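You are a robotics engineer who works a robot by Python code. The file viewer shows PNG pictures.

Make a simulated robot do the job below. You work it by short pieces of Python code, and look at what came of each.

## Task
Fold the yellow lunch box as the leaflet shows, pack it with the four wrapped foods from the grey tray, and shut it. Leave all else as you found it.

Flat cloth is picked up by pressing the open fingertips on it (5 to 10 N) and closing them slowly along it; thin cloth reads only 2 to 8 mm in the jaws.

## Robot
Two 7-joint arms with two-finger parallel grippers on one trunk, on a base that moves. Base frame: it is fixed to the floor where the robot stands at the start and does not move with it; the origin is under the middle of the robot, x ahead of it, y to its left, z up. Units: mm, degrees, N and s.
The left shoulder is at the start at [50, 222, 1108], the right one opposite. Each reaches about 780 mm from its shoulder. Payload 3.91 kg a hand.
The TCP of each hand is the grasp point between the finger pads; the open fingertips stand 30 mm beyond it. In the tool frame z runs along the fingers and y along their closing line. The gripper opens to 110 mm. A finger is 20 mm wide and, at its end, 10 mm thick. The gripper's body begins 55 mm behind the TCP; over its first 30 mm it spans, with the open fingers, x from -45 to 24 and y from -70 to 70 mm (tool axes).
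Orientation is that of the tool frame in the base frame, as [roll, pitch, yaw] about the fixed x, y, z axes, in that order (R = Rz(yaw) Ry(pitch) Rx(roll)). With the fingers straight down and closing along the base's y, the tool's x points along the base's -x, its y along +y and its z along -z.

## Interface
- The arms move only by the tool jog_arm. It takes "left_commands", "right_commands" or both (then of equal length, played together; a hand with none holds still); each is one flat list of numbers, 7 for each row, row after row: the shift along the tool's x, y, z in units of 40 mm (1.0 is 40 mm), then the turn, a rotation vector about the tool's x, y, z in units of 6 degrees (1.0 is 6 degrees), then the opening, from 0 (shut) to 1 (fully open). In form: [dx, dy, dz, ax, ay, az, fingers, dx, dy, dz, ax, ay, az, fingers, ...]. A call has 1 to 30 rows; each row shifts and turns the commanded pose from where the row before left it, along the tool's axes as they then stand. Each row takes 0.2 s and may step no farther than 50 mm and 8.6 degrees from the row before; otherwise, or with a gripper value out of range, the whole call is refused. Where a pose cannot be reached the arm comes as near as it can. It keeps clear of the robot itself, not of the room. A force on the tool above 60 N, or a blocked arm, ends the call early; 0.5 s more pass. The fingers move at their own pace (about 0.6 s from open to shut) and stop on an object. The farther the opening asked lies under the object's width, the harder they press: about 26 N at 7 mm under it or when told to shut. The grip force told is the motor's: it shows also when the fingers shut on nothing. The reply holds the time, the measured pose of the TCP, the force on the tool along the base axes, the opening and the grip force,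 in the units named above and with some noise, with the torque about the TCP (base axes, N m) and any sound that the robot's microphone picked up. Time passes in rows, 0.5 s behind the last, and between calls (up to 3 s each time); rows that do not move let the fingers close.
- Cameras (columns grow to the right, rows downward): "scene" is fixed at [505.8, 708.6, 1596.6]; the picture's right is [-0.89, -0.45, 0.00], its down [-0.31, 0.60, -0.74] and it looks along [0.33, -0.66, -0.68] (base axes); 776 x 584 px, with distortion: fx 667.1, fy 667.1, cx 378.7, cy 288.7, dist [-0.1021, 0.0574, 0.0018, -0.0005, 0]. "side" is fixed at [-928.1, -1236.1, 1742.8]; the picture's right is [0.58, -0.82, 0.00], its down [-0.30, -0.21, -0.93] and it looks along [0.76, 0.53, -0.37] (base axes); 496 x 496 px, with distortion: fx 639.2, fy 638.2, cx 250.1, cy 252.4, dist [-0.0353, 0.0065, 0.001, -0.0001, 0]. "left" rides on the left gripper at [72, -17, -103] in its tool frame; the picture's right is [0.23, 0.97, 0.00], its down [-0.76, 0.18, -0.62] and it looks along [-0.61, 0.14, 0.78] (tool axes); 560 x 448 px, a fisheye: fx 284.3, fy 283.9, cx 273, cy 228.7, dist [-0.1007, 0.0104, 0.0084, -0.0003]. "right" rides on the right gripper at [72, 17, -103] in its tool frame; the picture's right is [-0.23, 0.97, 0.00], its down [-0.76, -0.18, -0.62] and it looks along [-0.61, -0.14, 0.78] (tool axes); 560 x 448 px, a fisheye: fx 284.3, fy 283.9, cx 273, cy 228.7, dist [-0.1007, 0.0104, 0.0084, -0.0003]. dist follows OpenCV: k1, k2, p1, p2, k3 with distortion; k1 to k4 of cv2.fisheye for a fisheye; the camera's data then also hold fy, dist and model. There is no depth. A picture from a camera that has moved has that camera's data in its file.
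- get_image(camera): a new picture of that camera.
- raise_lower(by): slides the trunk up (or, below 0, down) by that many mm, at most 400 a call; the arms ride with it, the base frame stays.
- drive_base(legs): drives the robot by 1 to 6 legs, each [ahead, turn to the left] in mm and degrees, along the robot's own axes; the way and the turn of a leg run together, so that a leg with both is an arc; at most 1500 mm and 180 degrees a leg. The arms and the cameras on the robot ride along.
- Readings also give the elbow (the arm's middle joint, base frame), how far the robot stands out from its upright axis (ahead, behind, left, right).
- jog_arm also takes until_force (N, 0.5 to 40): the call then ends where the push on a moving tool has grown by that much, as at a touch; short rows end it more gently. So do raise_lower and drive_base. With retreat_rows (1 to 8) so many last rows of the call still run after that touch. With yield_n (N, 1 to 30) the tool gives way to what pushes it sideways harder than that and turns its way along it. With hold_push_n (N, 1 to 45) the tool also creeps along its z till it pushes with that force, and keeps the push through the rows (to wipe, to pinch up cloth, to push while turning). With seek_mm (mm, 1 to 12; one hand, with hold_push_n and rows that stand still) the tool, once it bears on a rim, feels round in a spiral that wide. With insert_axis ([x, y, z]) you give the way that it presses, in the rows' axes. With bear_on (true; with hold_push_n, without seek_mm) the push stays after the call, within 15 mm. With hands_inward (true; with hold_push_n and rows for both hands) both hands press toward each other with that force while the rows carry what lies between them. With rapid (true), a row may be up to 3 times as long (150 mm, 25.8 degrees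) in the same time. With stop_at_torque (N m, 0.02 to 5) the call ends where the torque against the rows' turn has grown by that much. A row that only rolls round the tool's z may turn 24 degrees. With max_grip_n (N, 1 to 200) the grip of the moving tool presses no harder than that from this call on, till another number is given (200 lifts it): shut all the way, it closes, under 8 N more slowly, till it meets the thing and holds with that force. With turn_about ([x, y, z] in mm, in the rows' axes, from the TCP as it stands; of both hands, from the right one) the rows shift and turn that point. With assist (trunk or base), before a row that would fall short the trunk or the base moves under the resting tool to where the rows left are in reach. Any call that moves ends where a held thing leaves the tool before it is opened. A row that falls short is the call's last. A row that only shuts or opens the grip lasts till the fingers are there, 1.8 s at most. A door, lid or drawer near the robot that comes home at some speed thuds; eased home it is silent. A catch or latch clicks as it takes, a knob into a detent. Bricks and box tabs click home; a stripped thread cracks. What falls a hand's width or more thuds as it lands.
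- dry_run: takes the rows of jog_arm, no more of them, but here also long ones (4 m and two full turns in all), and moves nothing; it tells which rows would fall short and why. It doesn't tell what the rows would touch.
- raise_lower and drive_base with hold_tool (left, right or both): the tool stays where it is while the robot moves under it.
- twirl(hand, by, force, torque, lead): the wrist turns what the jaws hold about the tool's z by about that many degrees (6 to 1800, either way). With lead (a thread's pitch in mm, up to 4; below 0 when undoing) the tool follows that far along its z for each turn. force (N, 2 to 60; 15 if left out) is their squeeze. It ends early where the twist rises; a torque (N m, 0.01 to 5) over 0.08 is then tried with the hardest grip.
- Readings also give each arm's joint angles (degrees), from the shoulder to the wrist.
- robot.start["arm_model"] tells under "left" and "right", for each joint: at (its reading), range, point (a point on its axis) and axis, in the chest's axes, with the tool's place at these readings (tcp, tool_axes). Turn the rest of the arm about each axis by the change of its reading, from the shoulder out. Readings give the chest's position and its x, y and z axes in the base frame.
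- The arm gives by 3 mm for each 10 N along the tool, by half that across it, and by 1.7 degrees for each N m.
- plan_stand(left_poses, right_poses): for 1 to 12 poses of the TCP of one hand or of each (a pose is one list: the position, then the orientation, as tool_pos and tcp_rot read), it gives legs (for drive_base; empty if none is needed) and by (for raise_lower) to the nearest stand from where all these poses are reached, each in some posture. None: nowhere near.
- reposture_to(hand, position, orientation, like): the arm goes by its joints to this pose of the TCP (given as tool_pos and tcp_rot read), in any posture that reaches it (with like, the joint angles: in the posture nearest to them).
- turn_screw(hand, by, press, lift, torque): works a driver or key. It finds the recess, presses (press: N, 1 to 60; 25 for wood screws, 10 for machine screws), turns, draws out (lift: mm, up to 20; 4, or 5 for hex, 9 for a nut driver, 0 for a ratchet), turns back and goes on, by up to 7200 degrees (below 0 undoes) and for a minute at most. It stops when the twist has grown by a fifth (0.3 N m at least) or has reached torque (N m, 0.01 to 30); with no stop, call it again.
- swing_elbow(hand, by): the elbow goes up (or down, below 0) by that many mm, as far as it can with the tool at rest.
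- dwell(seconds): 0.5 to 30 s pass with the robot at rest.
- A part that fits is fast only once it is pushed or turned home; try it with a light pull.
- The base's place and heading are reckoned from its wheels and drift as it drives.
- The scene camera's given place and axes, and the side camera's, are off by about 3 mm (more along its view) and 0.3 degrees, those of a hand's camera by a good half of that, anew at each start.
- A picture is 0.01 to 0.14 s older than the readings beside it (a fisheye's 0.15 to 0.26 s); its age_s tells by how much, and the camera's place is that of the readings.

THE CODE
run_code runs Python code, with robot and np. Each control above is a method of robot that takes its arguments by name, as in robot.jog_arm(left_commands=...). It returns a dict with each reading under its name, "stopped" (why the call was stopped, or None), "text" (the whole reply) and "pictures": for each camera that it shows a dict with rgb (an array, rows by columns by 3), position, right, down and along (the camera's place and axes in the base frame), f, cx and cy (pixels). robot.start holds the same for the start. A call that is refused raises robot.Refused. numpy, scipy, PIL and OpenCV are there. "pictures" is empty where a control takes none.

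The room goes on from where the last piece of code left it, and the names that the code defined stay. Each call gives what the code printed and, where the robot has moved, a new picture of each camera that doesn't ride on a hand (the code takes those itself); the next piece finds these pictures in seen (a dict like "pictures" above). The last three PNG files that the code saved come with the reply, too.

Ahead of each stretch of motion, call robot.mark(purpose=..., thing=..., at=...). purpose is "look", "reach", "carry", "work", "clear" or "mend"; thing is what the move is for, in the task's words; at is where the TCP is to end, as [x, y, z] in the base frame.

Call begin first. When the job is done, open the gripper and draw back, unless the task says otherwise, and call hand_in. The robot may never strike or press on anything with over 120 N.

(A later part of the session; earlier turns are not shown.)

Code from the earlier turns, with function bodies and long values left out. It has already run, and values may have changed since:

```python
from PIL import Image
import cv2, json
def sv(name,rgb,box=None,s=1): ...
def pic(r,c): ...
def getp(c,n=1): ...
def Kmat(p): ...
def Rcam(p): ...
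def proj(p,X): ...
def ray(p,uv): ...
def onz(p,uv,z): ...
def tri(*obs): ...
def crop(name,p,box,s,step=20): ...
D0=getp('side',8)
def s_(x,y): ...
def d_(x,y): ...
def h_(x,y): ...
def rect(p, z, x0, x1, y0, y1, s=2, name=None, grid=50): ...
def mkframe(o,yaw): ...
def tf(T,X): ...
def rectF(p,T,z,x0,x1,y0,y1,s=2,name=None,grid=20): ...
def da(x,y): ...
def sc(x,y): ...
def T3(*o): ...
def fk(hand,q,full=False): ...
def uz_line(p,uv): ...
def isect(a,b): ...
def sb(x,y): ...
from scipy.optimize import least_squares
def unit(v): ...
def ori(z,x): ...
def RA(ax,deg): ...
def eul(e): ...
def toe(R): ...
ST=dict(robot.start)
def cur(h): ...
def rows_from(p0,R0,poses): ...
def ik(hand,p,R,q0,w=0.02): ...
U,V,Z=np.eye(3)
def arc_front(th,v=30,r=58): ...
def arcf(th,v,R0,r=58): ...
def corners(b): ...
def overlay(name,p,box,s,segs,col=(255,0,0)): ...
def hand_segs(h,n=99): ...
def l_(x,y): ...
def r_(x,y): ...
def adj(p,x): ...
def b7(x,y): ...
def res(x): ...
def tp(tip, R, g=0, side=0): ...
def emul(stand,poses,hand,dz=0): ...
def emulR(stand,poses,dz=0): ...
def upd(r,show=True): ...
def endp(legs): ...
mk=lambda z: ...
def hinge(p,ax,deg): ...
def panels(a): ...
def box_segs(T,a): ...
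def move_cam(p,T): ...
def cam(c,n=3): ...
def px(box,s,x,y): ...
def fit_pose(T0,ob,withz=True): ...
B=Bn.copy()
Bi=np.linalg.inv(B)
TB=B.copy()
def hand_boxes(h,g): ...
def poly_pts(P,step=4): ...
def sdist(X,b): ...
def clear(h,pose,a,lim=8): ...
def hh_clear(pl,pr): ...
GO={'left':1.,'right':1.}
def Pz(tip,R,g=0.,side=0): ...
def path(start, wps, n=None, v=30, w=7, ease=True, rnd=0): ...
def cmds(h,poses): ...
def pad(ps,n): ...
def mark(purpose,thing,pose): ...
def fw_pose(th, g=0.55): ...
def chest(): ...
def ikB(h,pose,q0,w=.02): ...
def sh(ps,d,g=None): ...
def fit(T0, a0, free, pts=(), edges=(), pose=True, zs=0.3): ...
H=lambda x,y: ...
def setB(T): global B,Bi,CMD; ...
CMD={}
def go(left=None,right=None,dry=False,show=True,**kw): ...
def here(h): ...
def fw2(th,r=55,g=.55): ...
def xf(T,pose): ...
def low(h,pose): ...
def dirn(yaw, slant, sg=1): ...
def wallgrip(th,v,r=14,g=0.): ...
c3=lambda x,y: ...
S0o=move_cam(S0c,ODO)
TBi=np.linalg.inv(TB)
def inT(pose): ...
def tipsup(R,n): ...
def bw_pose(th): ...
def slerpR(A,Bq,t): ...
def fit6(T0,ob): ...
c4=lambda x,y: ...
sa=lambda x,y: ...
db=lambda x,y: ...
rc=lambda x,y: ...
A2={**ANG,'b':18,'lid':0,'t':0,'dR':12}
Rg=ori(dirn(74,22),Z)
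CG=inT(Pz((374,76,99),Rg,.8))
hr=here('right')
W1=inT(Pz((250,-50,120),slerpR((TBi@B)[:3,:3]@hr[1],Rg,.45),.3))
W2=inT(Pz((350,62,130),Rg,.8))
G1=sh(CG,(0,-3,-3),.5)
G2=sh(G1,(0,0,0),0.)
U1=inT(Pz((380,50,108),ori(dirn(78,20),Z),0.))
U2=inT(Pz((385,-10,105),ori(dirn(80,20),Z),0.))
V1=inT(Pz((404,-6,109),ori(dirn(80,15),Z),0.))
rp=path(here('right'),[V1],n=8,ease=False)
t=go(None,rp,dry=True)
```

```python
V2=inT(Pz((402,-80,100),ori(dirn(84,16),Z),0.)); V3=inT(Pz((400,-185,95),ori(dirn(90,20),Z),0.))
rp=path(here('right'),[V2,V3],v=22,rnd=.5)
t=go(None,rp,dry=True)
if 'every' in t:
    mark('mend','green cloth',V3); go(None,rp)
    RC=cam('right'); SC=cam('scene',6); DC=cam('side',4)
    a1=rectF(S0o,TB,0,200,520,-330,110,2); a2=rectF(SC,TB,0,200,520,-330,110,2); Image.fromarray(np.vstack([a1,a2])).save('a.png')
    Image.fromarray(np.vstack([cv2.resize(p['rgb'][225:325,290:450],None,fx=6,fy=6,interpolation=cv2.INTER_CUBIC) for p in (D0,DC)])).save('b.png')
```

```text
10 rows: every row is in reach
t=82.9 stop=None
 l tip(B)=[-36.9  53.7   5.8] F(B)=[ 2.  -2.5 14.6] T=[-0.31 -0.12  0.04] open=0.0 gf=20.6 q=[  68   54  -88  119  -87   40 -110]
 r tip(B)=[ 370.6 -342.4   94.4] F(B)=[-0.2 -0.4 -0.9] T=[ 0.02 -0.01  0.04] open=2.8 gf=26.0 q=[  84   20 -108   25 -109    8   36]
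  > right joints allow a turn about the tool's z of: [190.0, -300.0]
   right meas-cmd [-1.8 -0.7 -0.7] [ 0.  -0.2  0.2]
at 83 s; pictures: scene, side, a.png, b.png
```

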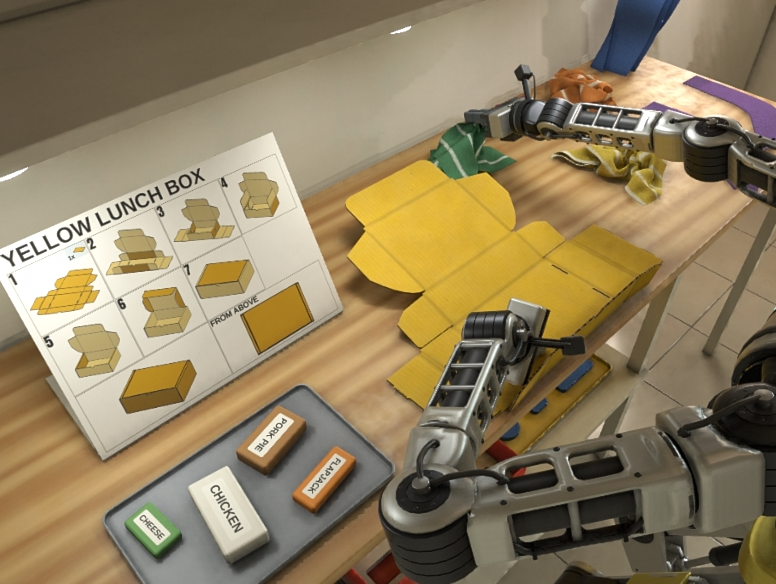

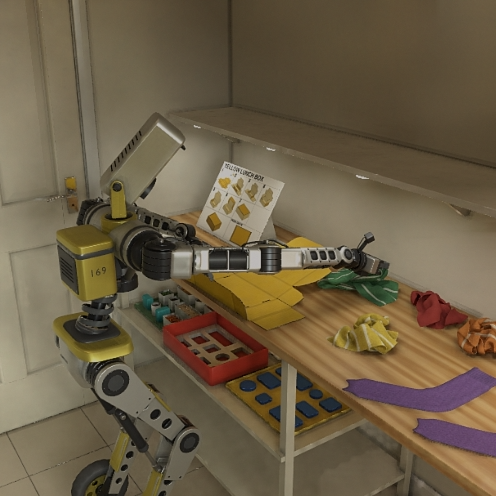

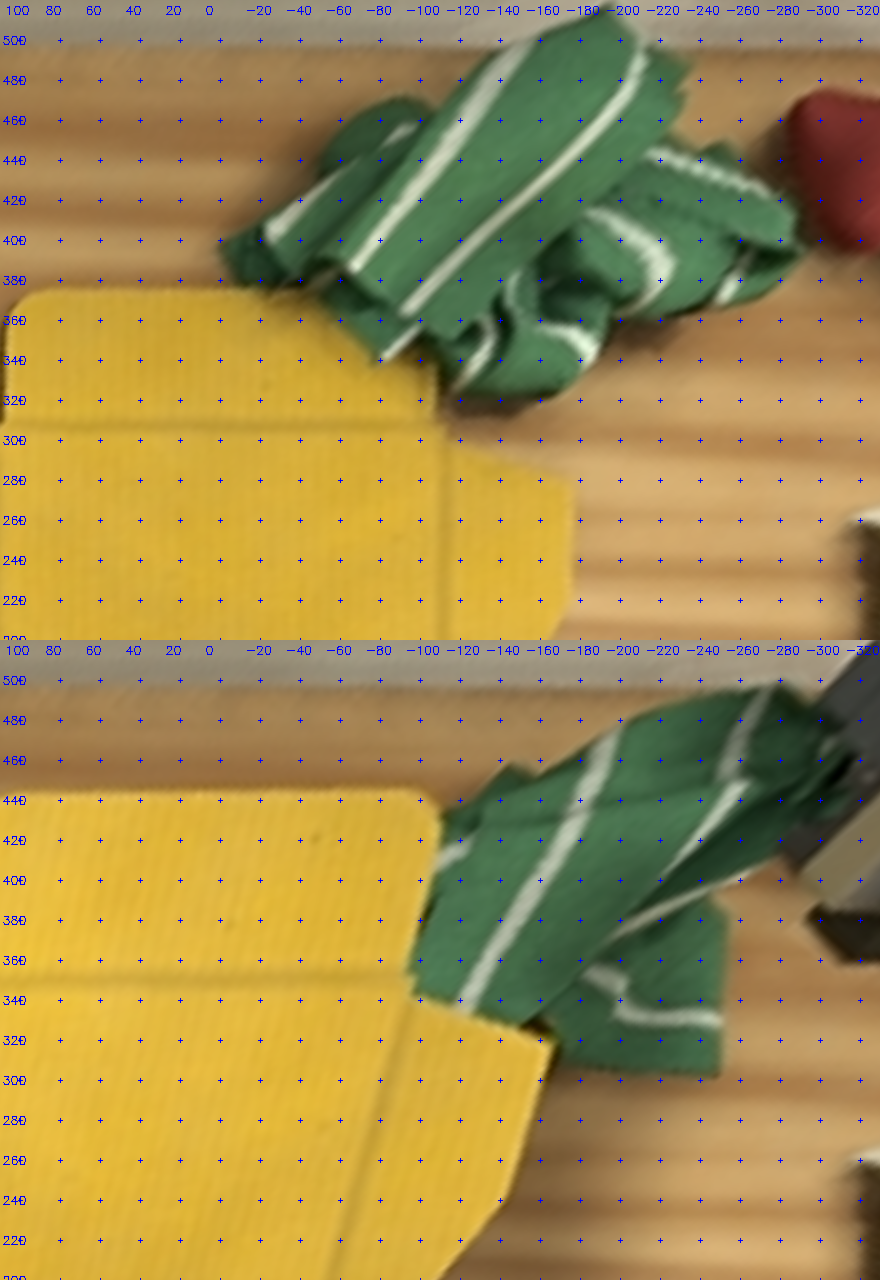

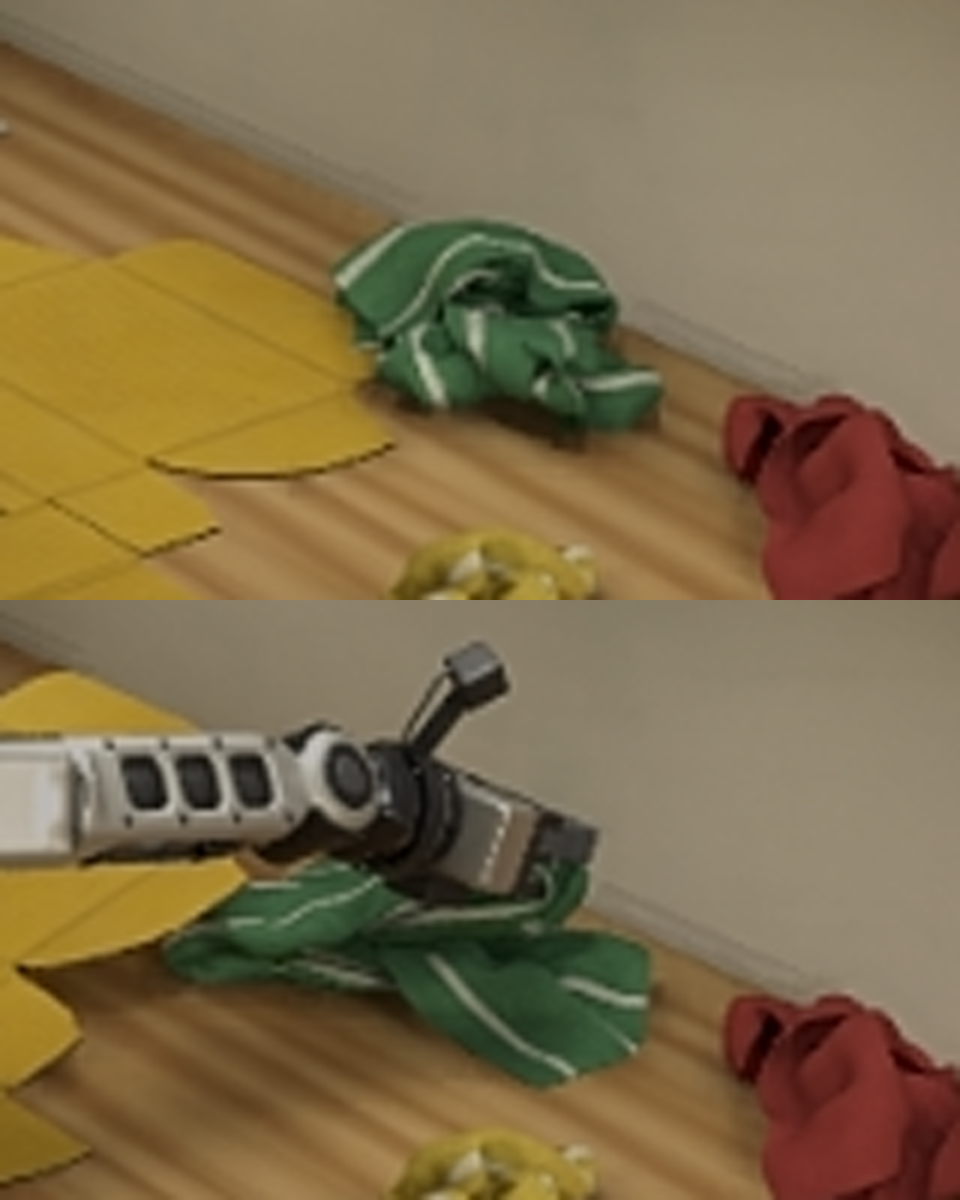

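```python
print(tf(TBi,onz(DC,(318,285),B[2,3]+5)))
V4=inT(Pz((412,-185,170),ori(dirn(90,14),Z),0.)); V5=inT(Pz((415,-170,235),ori(dirn(88,8),Z),0.)); V6=inT(Pz((410,-135,140),ori(dirn(85,15),Z),0.)); V7=inT(Pz((400,-125,78),ori(dirn(84,20),Z),0.))
rp=path(here('right'),[V4,V5],v=26)+path(V5,[V6,V7],v=24,rnd=.5)
rp+=[sh(V7,(0,0,0),.45)]*2
V8=inT(Pz((300,-150,135),ori(dirn(65,25),Z),.45))
rp2=path(rp[-1],[sh(V7,(-30,0,35),.45),V8],v=28,rnd=.5)
t=go(None,rp+rp2,dry=True)
if 'every' in t:
    mark('mend','green cloth',V7); go(None,rp+rp2)
    RC=cam('right'); SC=cam('scene',6); DC=cam('side',4)
    a1=rectF(S0o,TB,0,200,520,-330,110,2); a2=rectF(SC,TB,0,200,520,-330,110,2); Image.fromarray(np.vstack([a1,a2])).save('a.png')
    Image.fromarray(np.vstack([cv2.resize(p['rgb'][225:325,290:450],None,fx=6,fy=6,interpolation=cv2.INTER_CUBIC) for p in (D0,DC)])).save('b.png')
    overlay('c.png',RC,(0,0,560,448),2,[])
```

```text
[238.32 -34.42   5.  ]
24 rows: every row is in reach
t=89.0 stop=None
 l tip(B)=[-36.9  53.9   5.8] F(B)=[ 1.6 -1.1 14.4] T=[-0.27 -0.13  0.03] open=0.0 gf=20.7 q=[  68   54  -87  119  -87   40 -110]
 r tip(B)=[ 276.5 -294.5  134.3] F(B)=[-0.3 -0.7  0.2] T=[0.02 0.   0.  ] open=49.2 gf=0.1 q=[ 113   36 -148   66 -131  -12   74]
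  > right joints allow a turn about the tool's z of: [100.0, -270.0]
   right meas-cmd [-1.1 -0.1 -0.7] [ 0.2  0.1 -0.2]
at 89 s; pictures: scene, side, a.png, b.png, c.png
```

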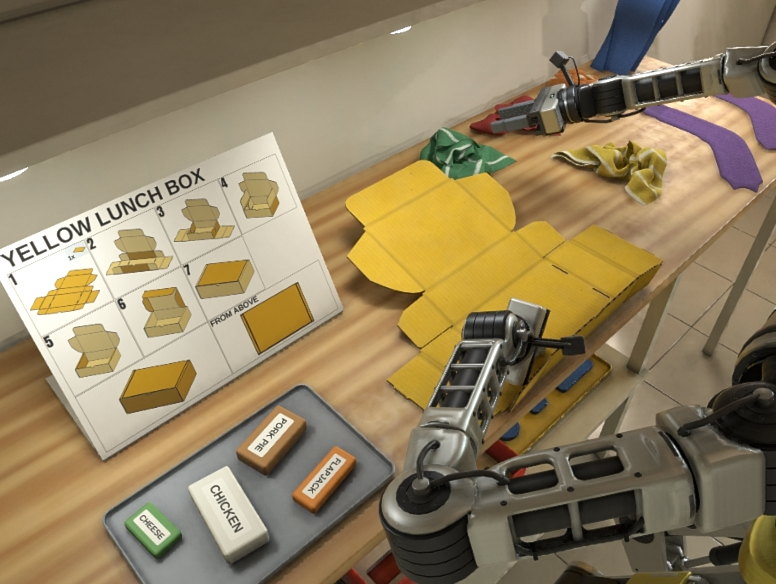

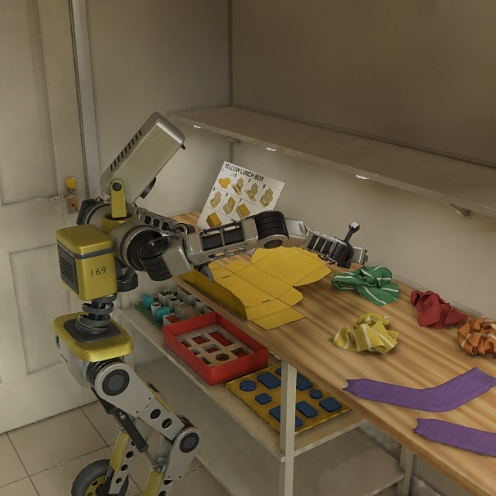

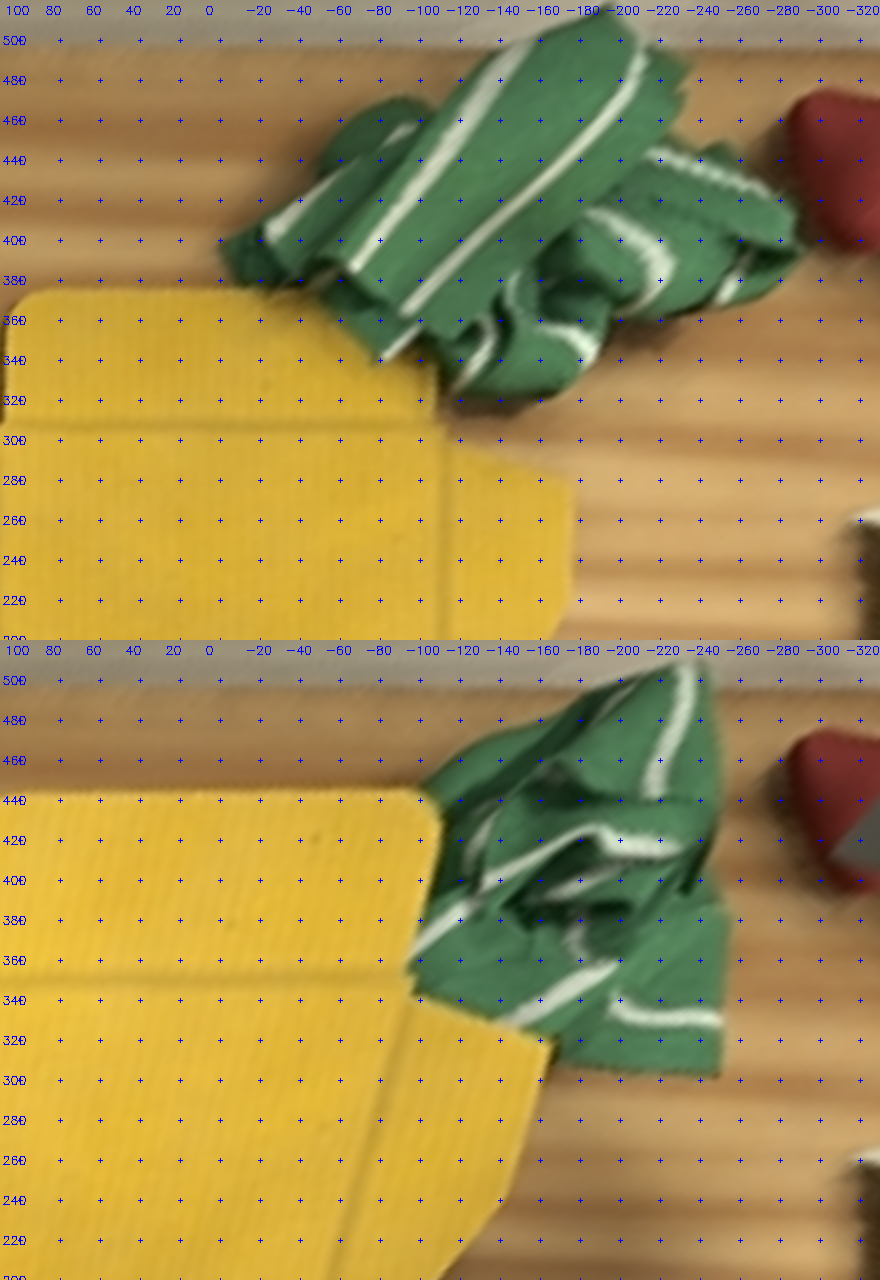

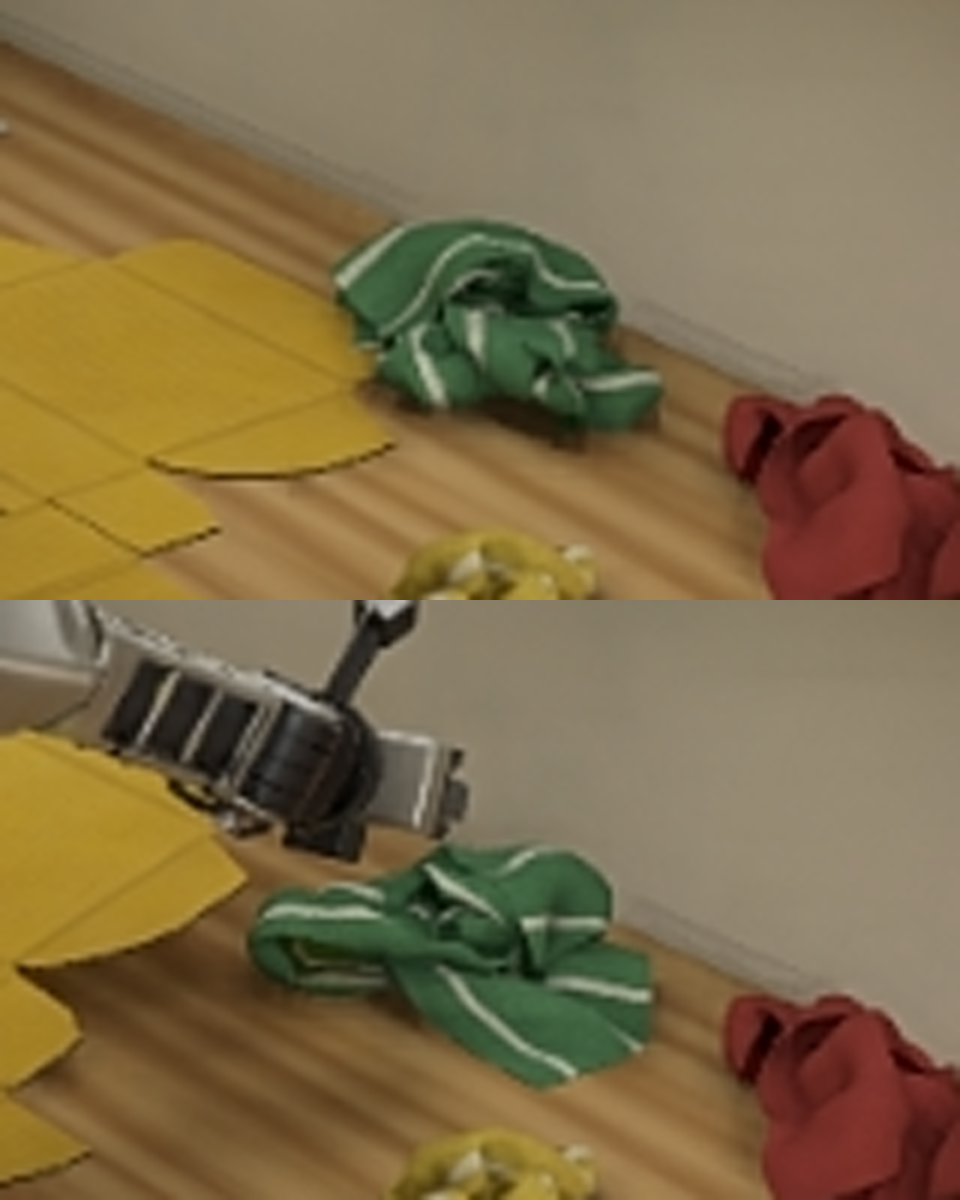

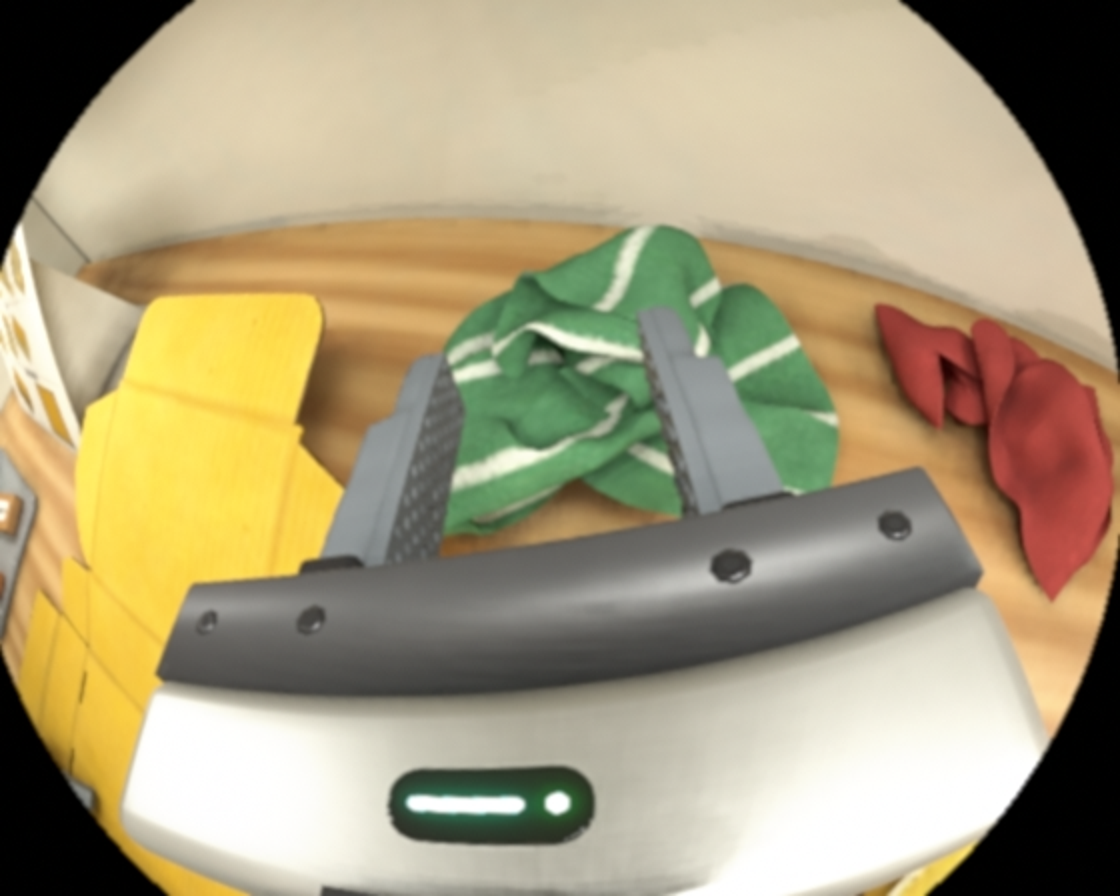

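```python
LC=cam('left'); Bg=TB@mkframe([-24,98,0],-1.5)
overlay('a.png',SC,(320,130,710,450),3,box_segs(Bg,A2)); overlay('b.png',LC,(0,0,560,448),2,box_segs(Bg,A2))
```

```text
at 89 s; pictures: a.png, b.png
```

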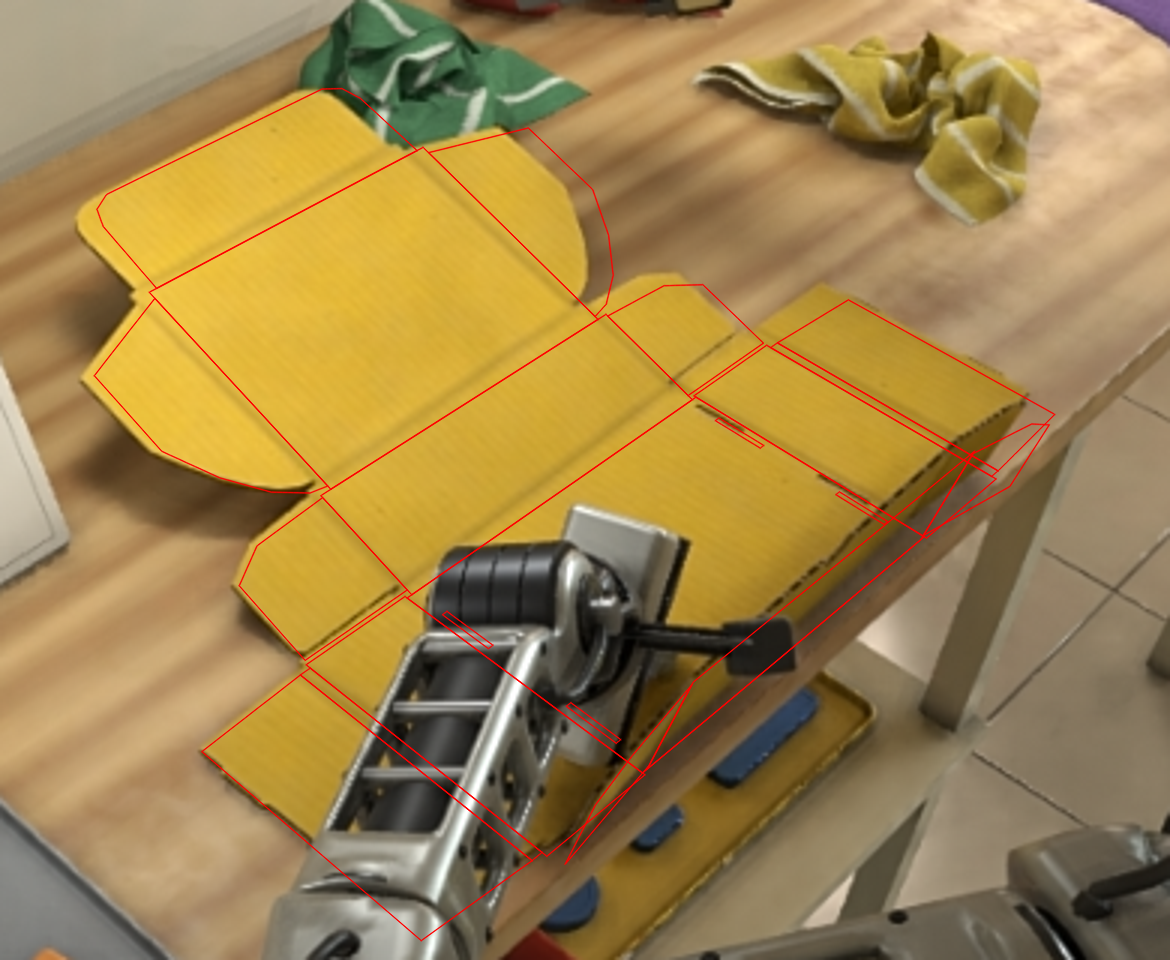

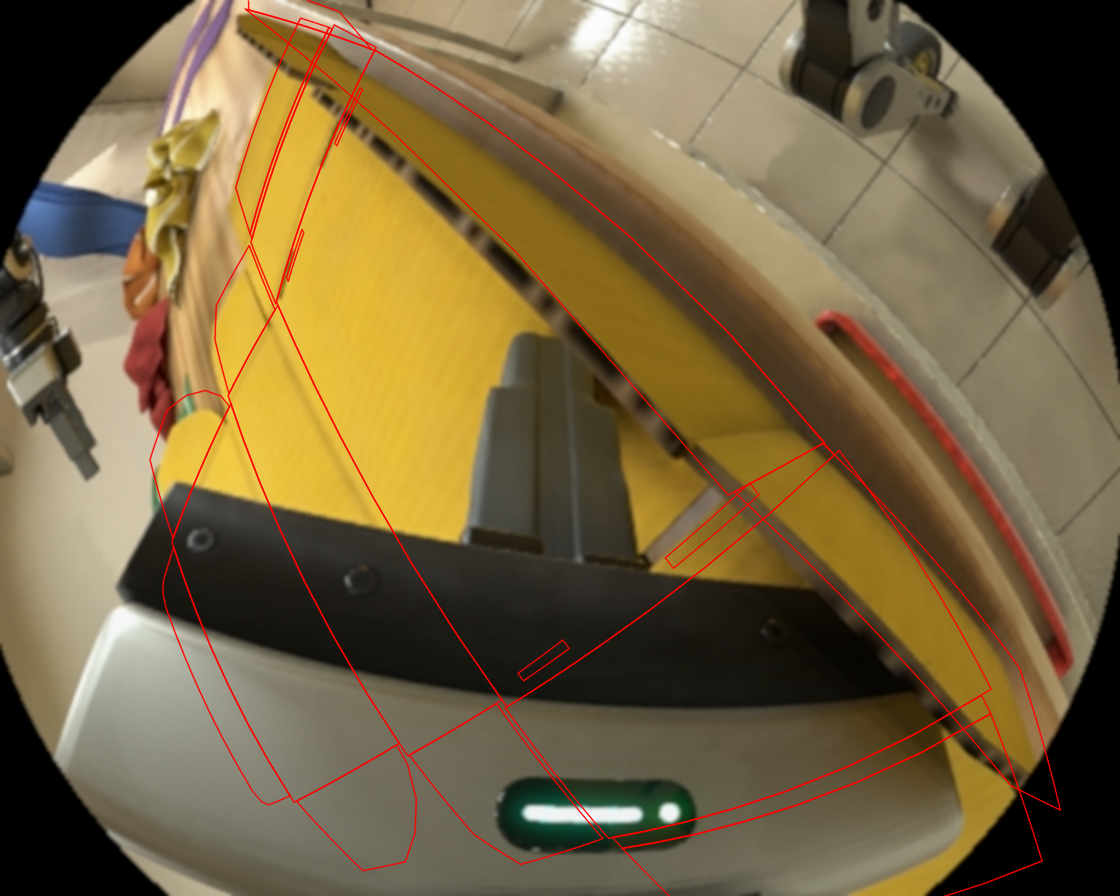

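```python
T,a=fit(Bg,{**A2,'f':81},['b','dR','f'],[(SC,'slot1R',None,c3(720,417)),(SC,'slot-1R',None,c3(842,488)),(SC,None,(81,-121.5,0),c3(671,381)),(SC,None,(81,121.5,0),c3(398,587)),(SC,'iR',2,c3(823,284)),(SC,'iL',2,c3(200,751)),(SC,'dL',5,c3(80,381)),(SC,'dR',5,c3(500,128)),(SC,'dR',0,c3(578,303)),(SC,'dL',0,c3(314,484)),(SC,'t',1,c3(140,288)),(LC,'slot1R',None,H(286,275))],[(LC,'f',2,3,[H(400,165),H(480,232),H(660,420)])],zs=3)
setB(T); A2=a
def bw_pose(th,r=None):
    t=np.radians(th); w=np.array([np.cos(t),0,np.sin(t)]); n=np.array([-np.sin(t),0,np.cos(t)])
    R=ori(dirn(np.interp(th,[0,30,75,110,140],[5,2,-8,-10,-5]),np.interp(th,[0,80,140],[32,30,40])),U)
    return Pz(np.array([78.5,-114,0])+w*(r or 99)-n*(tipsup(R,n)+1.5),R,0.)
PRE=Pz((185,-215,75),ori(dirn(8,32),U),GO['right'])
q0=np.array(ST['right_joint angles']); q1,e=ikB('right',PRE,[72,40,-75,50,-47,75,-5]); print(q1,e)
C=chest()
for s in np.linspace(0,1,8):
    P,O=fk('right',q0+(q1-q0)*s); ps=(tf(Bi,tf(C,P)),Bi[:3,:3]@C[:3,:3]@O,.45); print(tf(TBi@B,ps[0]+ps[1][:,2]*30).round(),'low %.0f'%low('right',ps),clear('right',ps,A2,15))
rp=path(here('right'),[PRE],v=28); go(None,rp,dry=True)
```

```text
dpose [10.53 -3.61  2.08  0.04] {'b': 17.7, 'dR': 6.4, 'f': 76.9} rms 0.67
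box in table frame [-13.57  94.11   0.  ] yaw 0.6
[ 75.92  39.45 -73.37  38.83 -44.48  82.37  -3.86] 0.0063828171286547716
[ 299. -151.  134.] low 125 []
[ 328. -176.  140.] low 130 []
[ 333. -202.  123.] low 110 []
[ 319. -214.   89.] low 75 []
[ 289. -205.   54.] low 39 []
[ 251. -177.   34.] low 16 []
[ 211. -142.   41.] low 18 []
[ 174. -119.   75.] low 45 []
13 rows: right hand would fall short: row 4, 5, 7 (row 4: joint 3, 5 at its end (1 is at the shoulder); short by 9.0 mm and 6.0 degrees; another posture of the arm reaches the last pose; with assist the robot looks for a place from which the rows are in reach)
at 89 s; pictures: scene, side
```

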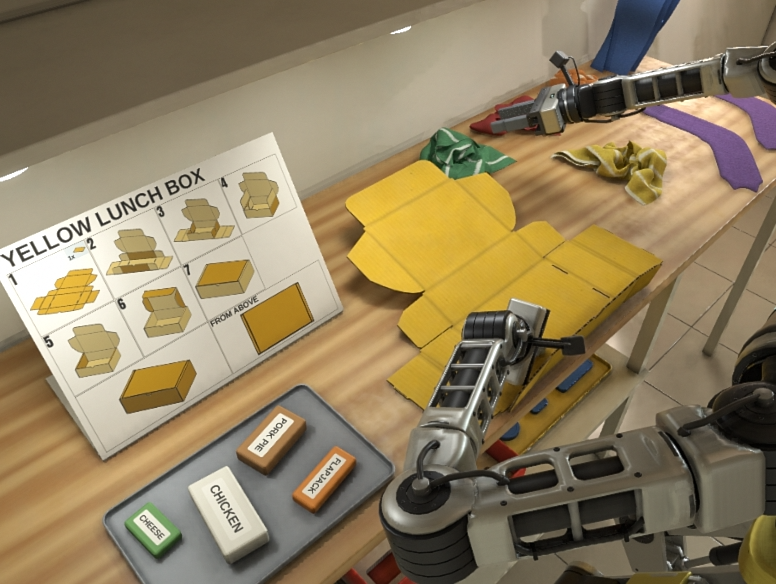

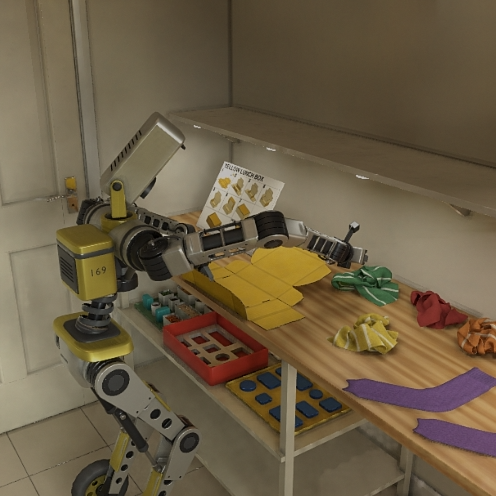

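```python
def repost(h,pose,like):
    r=upd(robot.reposture_to(hand=h,position=[float(a) for a in tf(B,pose[0])],orientation=[float(a) for a in toe(B[:3,:3]@pose[1])],like=[float(a) for a in like]))
    CMD[h]=cur(h); return r
PRE=Pz((180,-215,125),ori(dirn(10,32),U),GO['right'])
q1,e=ikB('right',PRE,[80,40,-75,50,-47,80,-5])
for s in np.linspace(0,1,8):
    P,O=fk('right',q0+(q1-q0)*s); ps=(tf(Bi,tf(C,P)),Bi[:3,:3]@C[:3,:3]@O,.45); print(tf(TBi@B,ps[0]+ps[1][:,2]*30).round(),'low %.0f'%low('right',ps),end=';')
mark('reach','yellow lunch box lid',PRE); repost('right',PRE,q1)
INS=Pz((176,-116,12),ori(dirn(4,32),U),0.)
rp=path(here('right'),[sh(INS,(0,-75,12)),sh(INS,(0,-45,-1)),INS],v=22,rnd=.5)
for i in range(len(rp)): rp[i]=(rp[i][0],rp[i][1],0.)
hl=here('left'); lp=[sh(hl,(0,0,-2)),sh(hl,(0,0,-4)),sh(hl,(0,0,-5.5))]
print([clear('right',p,A2,3) for p in rp[-5:]])
t=go(lp,rp,dry=True)
if 'every' in t:
    mark('reach','yellow lunch box lid',INS); go(lp,rp)
    RC=cam('right'); overlay('a.png',RC,(0,0,560,448),2,box_segs(B,A2))
```

```text
[ 299. -151.  134.] low 125;[ 323. -174.  141.] low 130;[ 327. -197.  127.] low 113;[ 312. -207.  100.] low 84;[ 284. -197.   75.] low 57;[ 248. -170.   66.] low 46;[ 208. -139.   83.] low 58;[ 169. -119.  125.] low 95;t=91.7 stop=None
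 l tip(B)=[-42.5  61.4   5.8] F(B)=[ 1.5 -1.3 16.2] T=[-0.24 -0.14 -0.02] open=0.0 gf=20.2 q=[  67   54  -87  119  -87   40 -110]
 r tip(B)=[ 179.5 -215.2  126.6] F(B)=[0.4 0.8 0.3] T=[-0.01  0.01  0.  ] open=49.2 gf=0.1 q=[ 80  45 -74  49 -44  80   3]
[[], [], ['fin-/dR -3'], ['tip-/dR -1', 'fin-/dR -7'], ['tip-/dR -1', 'fin+/dR -0', 'fin-/dR -7']]
10 rows: every row is in reach
t=94.2 stop=None
 l tip(B)=[-42.3  61.5   5.6] F(B)=[-1.5  3.  24.9] T=[-0.29 -0.15  0.05] open=0.0 gf=19.7 q=[  67   54  -87  119  -87   40 -110]
 r tip(B)=[ 176.1 -118.1    9.8] F(B)=[ 0.7 -4.1  0.2] T=[ 0.02  0.02 -0.04] open=0.2 gf=20.1 q=[ 69  32 -75  45 -46  71  -2]
  > left joints allow a turn about the tool's z of: [60.0, -280.0]
  > right joints allow a turn about the tool's z of: [180.0, -170.0]
   left meas-cmd [ 1.9 -0.8 13.6] [-1.2 -1.2 -0. ]
   right meas-cmd [ 0.1 -2.1 -2.2] [-0.1  0.1 -0.2]
at 94 s; pictures: scene, side, a.png
```

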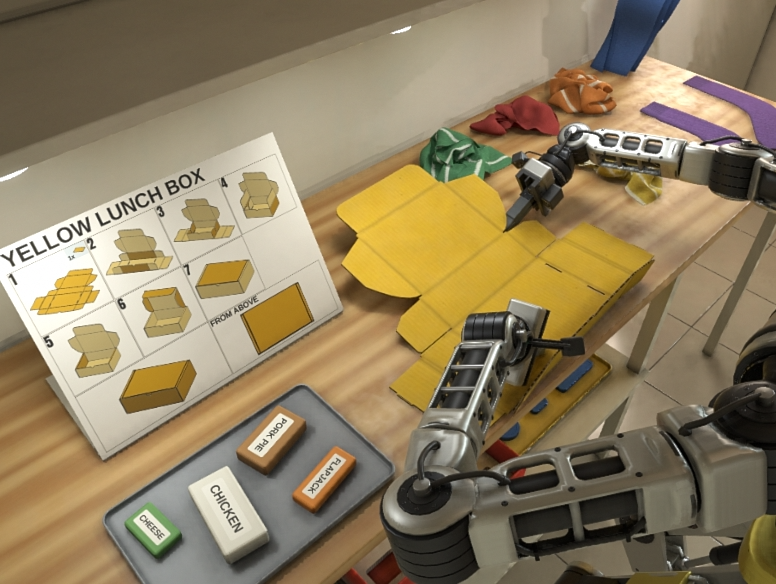

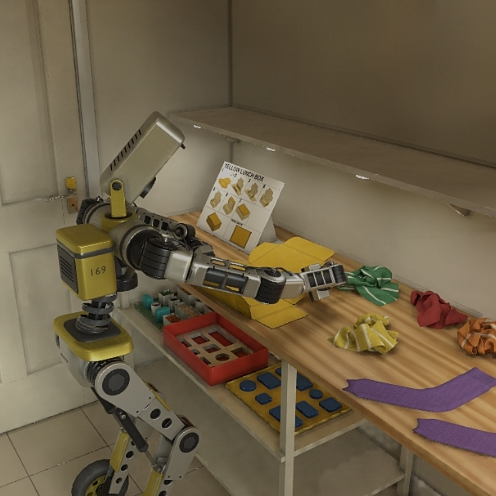

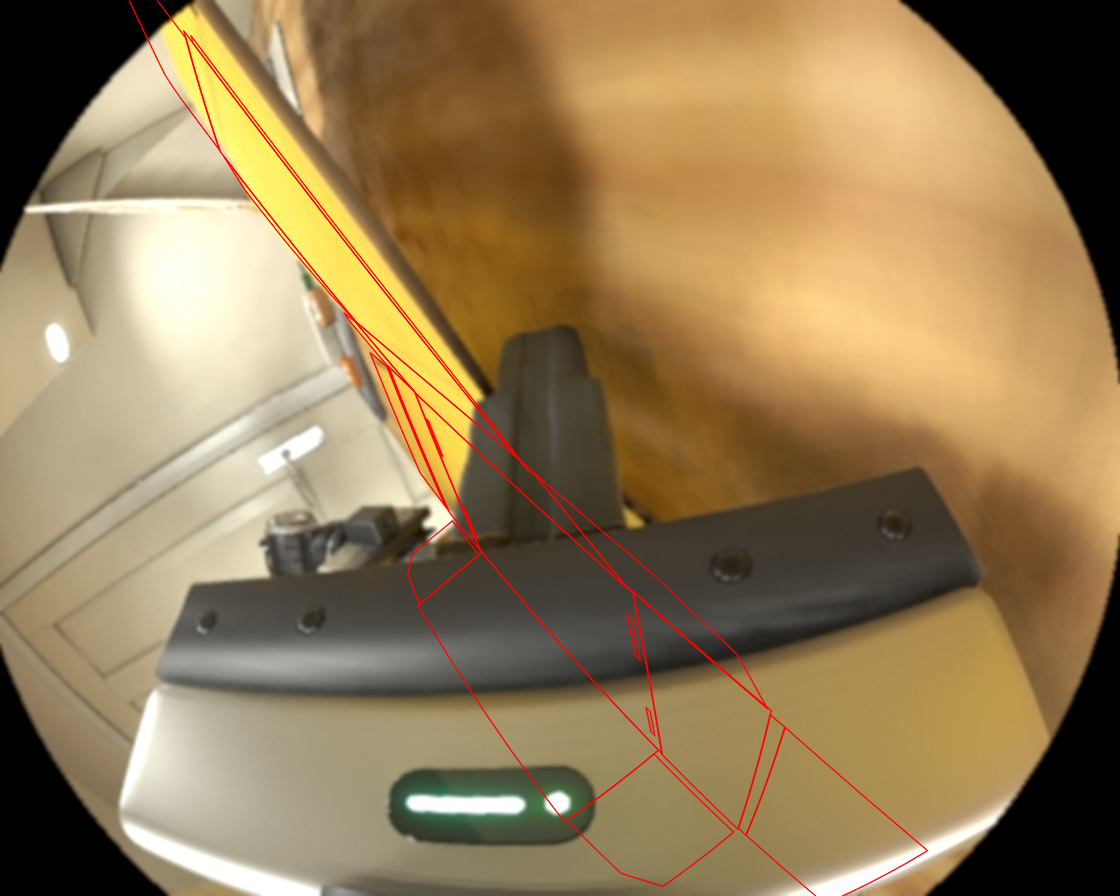

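```python
from scipy.ndimage import map_coordinates
def yel(p):
    a=p['rgb'].astype(float); s=(a[...,0]+a[...,1])/2
    return np.clip(((s-a[...,2])/(s+8)-.52)/.16,0,1)
OUT={'iL':[1,2,3],'iR':[1,2,3],'dL':[1,2,3,4,5],'dR':[1,2,3,4,5],'t':[1,2,3,4,5,6,7],'ebL':[1,2,3],'ebR':[1,2,3],'efL':[1,2,3],'efR':[1,2,3],'f':[2],'base':[0,1,2,3],'sL':[1,3],'sR':[1,3],'lid':[1,3],'b':[1,3]}
def autofit(T0,a0,free,cams,use,W=(10,6,4,3),pose=True,ol=None):
    T,a=T0,dict(a0); Ys=[yel(p) for p in cams]; x=np.r_[0,0,0,[a0[k] for k in free]].astype(float)
    def unp(x):
        a=dict(a0); a.update({k:x[3+i] for i,k in enumerate(free)}); return (T0@mkframe([x[0],x[1],0],x[2]) if pose else T0),a
    for w in W:
        T,a=unp(x); Pn=panels(a); M=[]
        for p,Y in zip(cams,Ys):
            for k in use:
                P=Pn[k]; cen=P.mean(0)
                for i in (ol or OUT)[k]:
                    j=(i+1)%len(P); L=np.linalg.norm(P[j]-P[i])
                    for s in (np.arange(int(L/7)+1)+.5)/(int(L/7)+1):
                        X=P[i]*(1-s)+P[j]*s; uv=proj(p,tf(T,[X,X+(P[j]-P[i])/L,X+unit(cen-X)]))
                        if not(12<uv[0,0]<Y.shape[1]-12 and 12<uv[0,1]<Y.shape[0]-12): continue
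                        t=unit(uv[1]-uv[0]); n=np.array([t[1],-t[0]]); n*=-np.sign(n@(uv[2]-uv[0]))
                        d=np.arange(-w-3,w+3.01,.5); q=uv[0]+d[:,None]*n; y=map_coordinates(Y,[q[:,1],q[:,0]],order=1)
                        c=[m for m in range(5,len(d)-6) if y[m]>=.5>y[m+1] and y[m-5:m-2].min()>.7 and y[m+4:m+7].max()<.3]
                        if c:
                            m=min(c,key=lambda m:abs(d[m])); e=d[m]+.5*(y[m]-.5)/(y[m]-y[m+1]); M.append((p,k,i,j,s,uv[0]+e*n,n))
        def f(x):
            T,a=unp(x); Pn=panels(a); o=[]
            for p in cams:
                m=[q for q in M if q[0] is p]
                if m: o+=list(((proj(p,tf(T,[Pn[k][i]*(1-s)+Pn[k][j]*s for _,k,i,j,s,_,_ in m]))-np.array([q[5] for q in m]))*np.array([q[6] for q in m])).sum(1))
            return np.r_[o,.02*x[:3],.02*(x[3:]-[a0[k] for k in free])]
        s=least_squares(f,x,loss='cauchy',f_scale=max(.7,w/5)); x=s.x
    T,a=unp(x); print('n',len(M),'med %.2f'%np.median(np.abs(s.fun)),'dpose',x[:3],{k:round(float(a[k]),1) for k in free}); return T,a
SC=cam('scene',4)
T,a=autofit(B@mkframe([3,2,0],3),A2,['b','dR'],[SC],['iL','iR','dL','dR','t','ebL','ebR'])
overlay('a.png',SC,(320,130,710,450),3,box_segs(T,a))
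```

```text
n 123 med 0.28 dpose [-1.67  2.51  0.19] {'b': 15.6, 'dR': 9.6}
at 94 s; pictures: a.png
```

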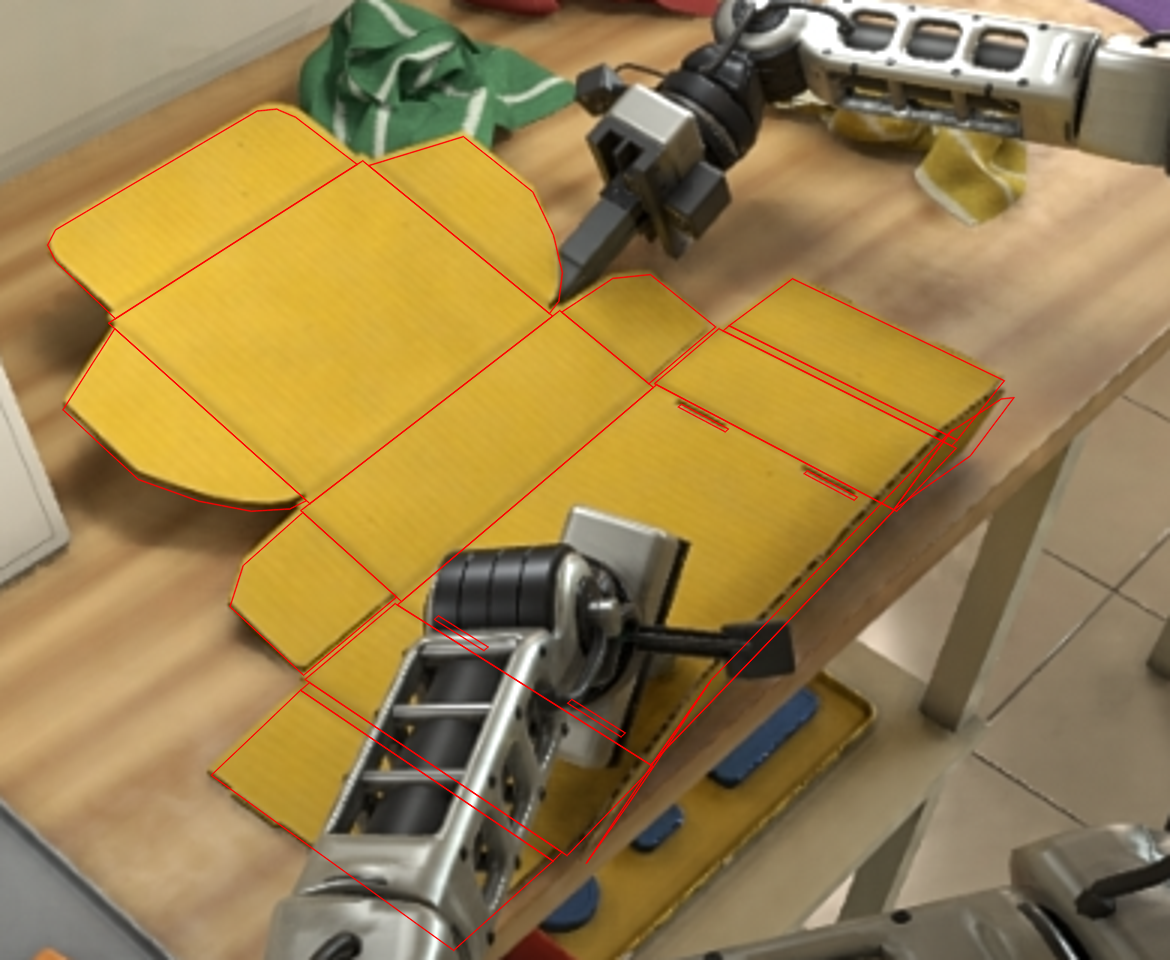

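```python
setB(T); A2={**a,'b':18}
GB=.42
def bw_pose(th,r=96,v=-100):
    t=np.radians(th); w=np.array([np.cos(t),0,np.sin(t)]); n=np.array([-np.sin(t),0,np.cos(t)])
    tr=np.radians(np.interp(th,[0,110,145],[0,110,125])); wr=np.array([np.cos(tr),0,np.sin(tr)])
    R=ori(dirn(np.interp(th,[18,45,90,140],[4,0,-4,0]),np.interp(th,[18,42,90,140],[22,15,18,28])),wr)
    return Pz(np.array([78.5,v,0])+w*r-n*(2+10*abs(R[:,0]@n)),R,GB,1)
INS=Pz((174,-100,10.5),ori(dirn(4,22),U+.15*Z),GB,1)
print(low('right',INS),clear('right',INS,A2,10))
q=np.array(ST['right_joint angles'])
for th in (18,30,45,60,75,90,105,120,130,142):
    ps=bw_pose(th); q,e=ikB('right',ps,q); print(th,round(e,1),q.round(),'low %.0f'%low('right',ps),clear('right',ps,{**A2,'b':th},7),hh_clear(here('left'),ps))
hr=here('right')
rp=path(hr,[sh(hr,(0,-22,0)),sh(INS,(0,-62,2)),sh(INS,(0,-30,0)),INS],v=18,rnd=.4)
for p in rp: print(round(low('right',p)),clear('right',p,A2,4))
```

```text
box in table frame [-12.41  98.55   0.  ] yaw 3.8
-0.1621400765678942 ['fin+/dR 5']
18 0.0 [ 67.  29. -69.  45. -42.  74. -20.] low 16 ['tip+/lid -3', 'tip+/dR -4', 'fin+/dR -7'] (227, 'body', 'tip-')
30 0.0 [ 66.  31. -65.  48. -41.  76. -30.] low 33 ['tip+/lid -1', 'tip+/dR -3', 'fin+/dR -7'] (220, 'body', 'tip-')
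45 0.0 [ 63.  34. -61.  54. -40.  78. -44.] low 49 ['tip+/lid -0', 'tip+/dR -0', 'fin+/dR -1'] (211, 'body', 'tip-')
60 0.0 [ 61.  39. -59.  63. -42.  76. -55.] low 69 ['tip+/lid 1', 'tip+/dR 1', 'fin+/dR 1', 'body/dR 3'] (202, 'body', 'tip-')
75 0.0 [ 58.  43. -56.  71. -43.  76. -67.] low 80 ['tip+/lid 2', 'tip+/dR 2', 'fin+/dR 3', 'body/dR 2'] (196, 'body', 'tip-')
90 0.0 [ 54.  46. -53.  78. -45.  75. -81.] low 86 ['tip+/lid 2', 'tip+/dR 3', 'fin+/dR 5', 'body/dR 2'] (193, 'body', 'tip-')
105 0.0 [ 50.  50. -51.  87. -48.  72. -93.] low 70 ['tip+/lid 2', 'tip+/dR 4', 'fin+/dR 7', 'body/dR 3'] (186, 'tip-', 'tip-')
120 0.0 [  46.   54.  -50.   95.  -51.   68. -101.] low 53 ['tip+/lid 2', 'tip+/dR 4', 'body/dR 4'] (177, 'tip-', 'tip-')
130 0.0 [  44.   57.  -49.   98.  -54.   66. -104.] low 42 ['tip+/lid 3', 'tip+/dR 5', 'fin-/dR 7', 'body/dR 5'] (173, 'tip-', 'tip-')
142 0.0 [  41.   59.  -49.  102.  -56.   63. -109.] low 25 ['tip+/lid 3', 'tip+/dR 5', 'fin-/dR -1'] (168, 'tip-', 'tip-')
3 ['fin-/dR 0']
4 []
3 ['tip-/dR -2']
1 []
1 []
0 []
0 []
0 []
0 []
at 94 s; pictures: none, as the robot has not moved
```

```python
INS=sh(INS,(0,-3,0))
rp=path(hr,[sh(hr,(0,-30,0)),sh(INS,(0,-75,3))],n=5)+path(sh(INS,(0,-75,3)),[sh(INS,(0,-40,0)),INS],n=6)
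print([clear('right',p,A2,4) for p in rp])
rp2=[bw_pose(t,v=-103) for t in (14,20,27,34,41,48,55,62,69,76,82,86,86)]
t=go(None,rp+rp2,dry=True)
if 'every' in t:
    mark('reach','yellow lunch box lid',INS); go(None,rp)
    RC=cam('right'); overlay('a.png',RC,(0,0,560,448),2,box_segs(B,A2))
    if abs((Bi[:3,:3]@ST['right_force'])[1])<2.2:
        mark('work','yellow lunch box back wall',rp2[-1]); go(None,rp2)
        SC=cam('scene',4); RC=cam('right'); A3={**A2,'b':86}
        overlay('b.png',RC,(0,0,560,448),2,box_segs(B,A3)); overlay('c.png',SC,(340,80,710,450),3,box_segs(B,A3))
```

```text
[['fin-/dR 3'], [], ['tip-/dR 1'], [], [], [], [], [], [], [], []]
24 rows: every row is in reach
t=96.9 stop=None
 l tip(B)=[-40.   59.4   5.6] F(B)=[-0.6  2.  24.3] T=[-0.28 -0.2   0.01] open=0.0 gf=20.4 q=[  67   54  -87  119  -87   40 -110]
 r tip(B)=[170.1 -94.2  28.7] F(B)=[-0.2  0.9 -0.1] T=[ 0.02 -0.04 -0.01] open=46.0 gf=0.0 q=[ 67  26 -69  38 -41  76 -14]
  > right joints allow a turn about the tool's z of: [200.0, -160.0]
   right meas-cmd [-0.8  0.1 -2.8] [-0.1  0.2 -0.3]
t=99.9 stop=None
 l tip(B)=[-40.2  59.3   5.6] F(B)=[-1.2  2.3 24.4] T=[-0.3  -0.17 -0.03] open=0.0 gf=20.2 q=[  67   54  -87  119  -87   40 -110]
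 r tip(B)=[  65.3 -105.7   97.4] F(B)=[ 2.6 -3.4 -2.8] T=[ 0.06 -0.01 -0.13] open=46.6 gf=1.3 q=[ 55  46 -54  77 -44  76 -77]
  > right joints allow a turn about the tool's z of: [290.0, -100.0]
   right meas-cmd [ 0.8 -1.7  0.2] [ 0.  -0.1 -0.3]
at 100 s; pictures: scene, side, a.png, b.png, c.png
```

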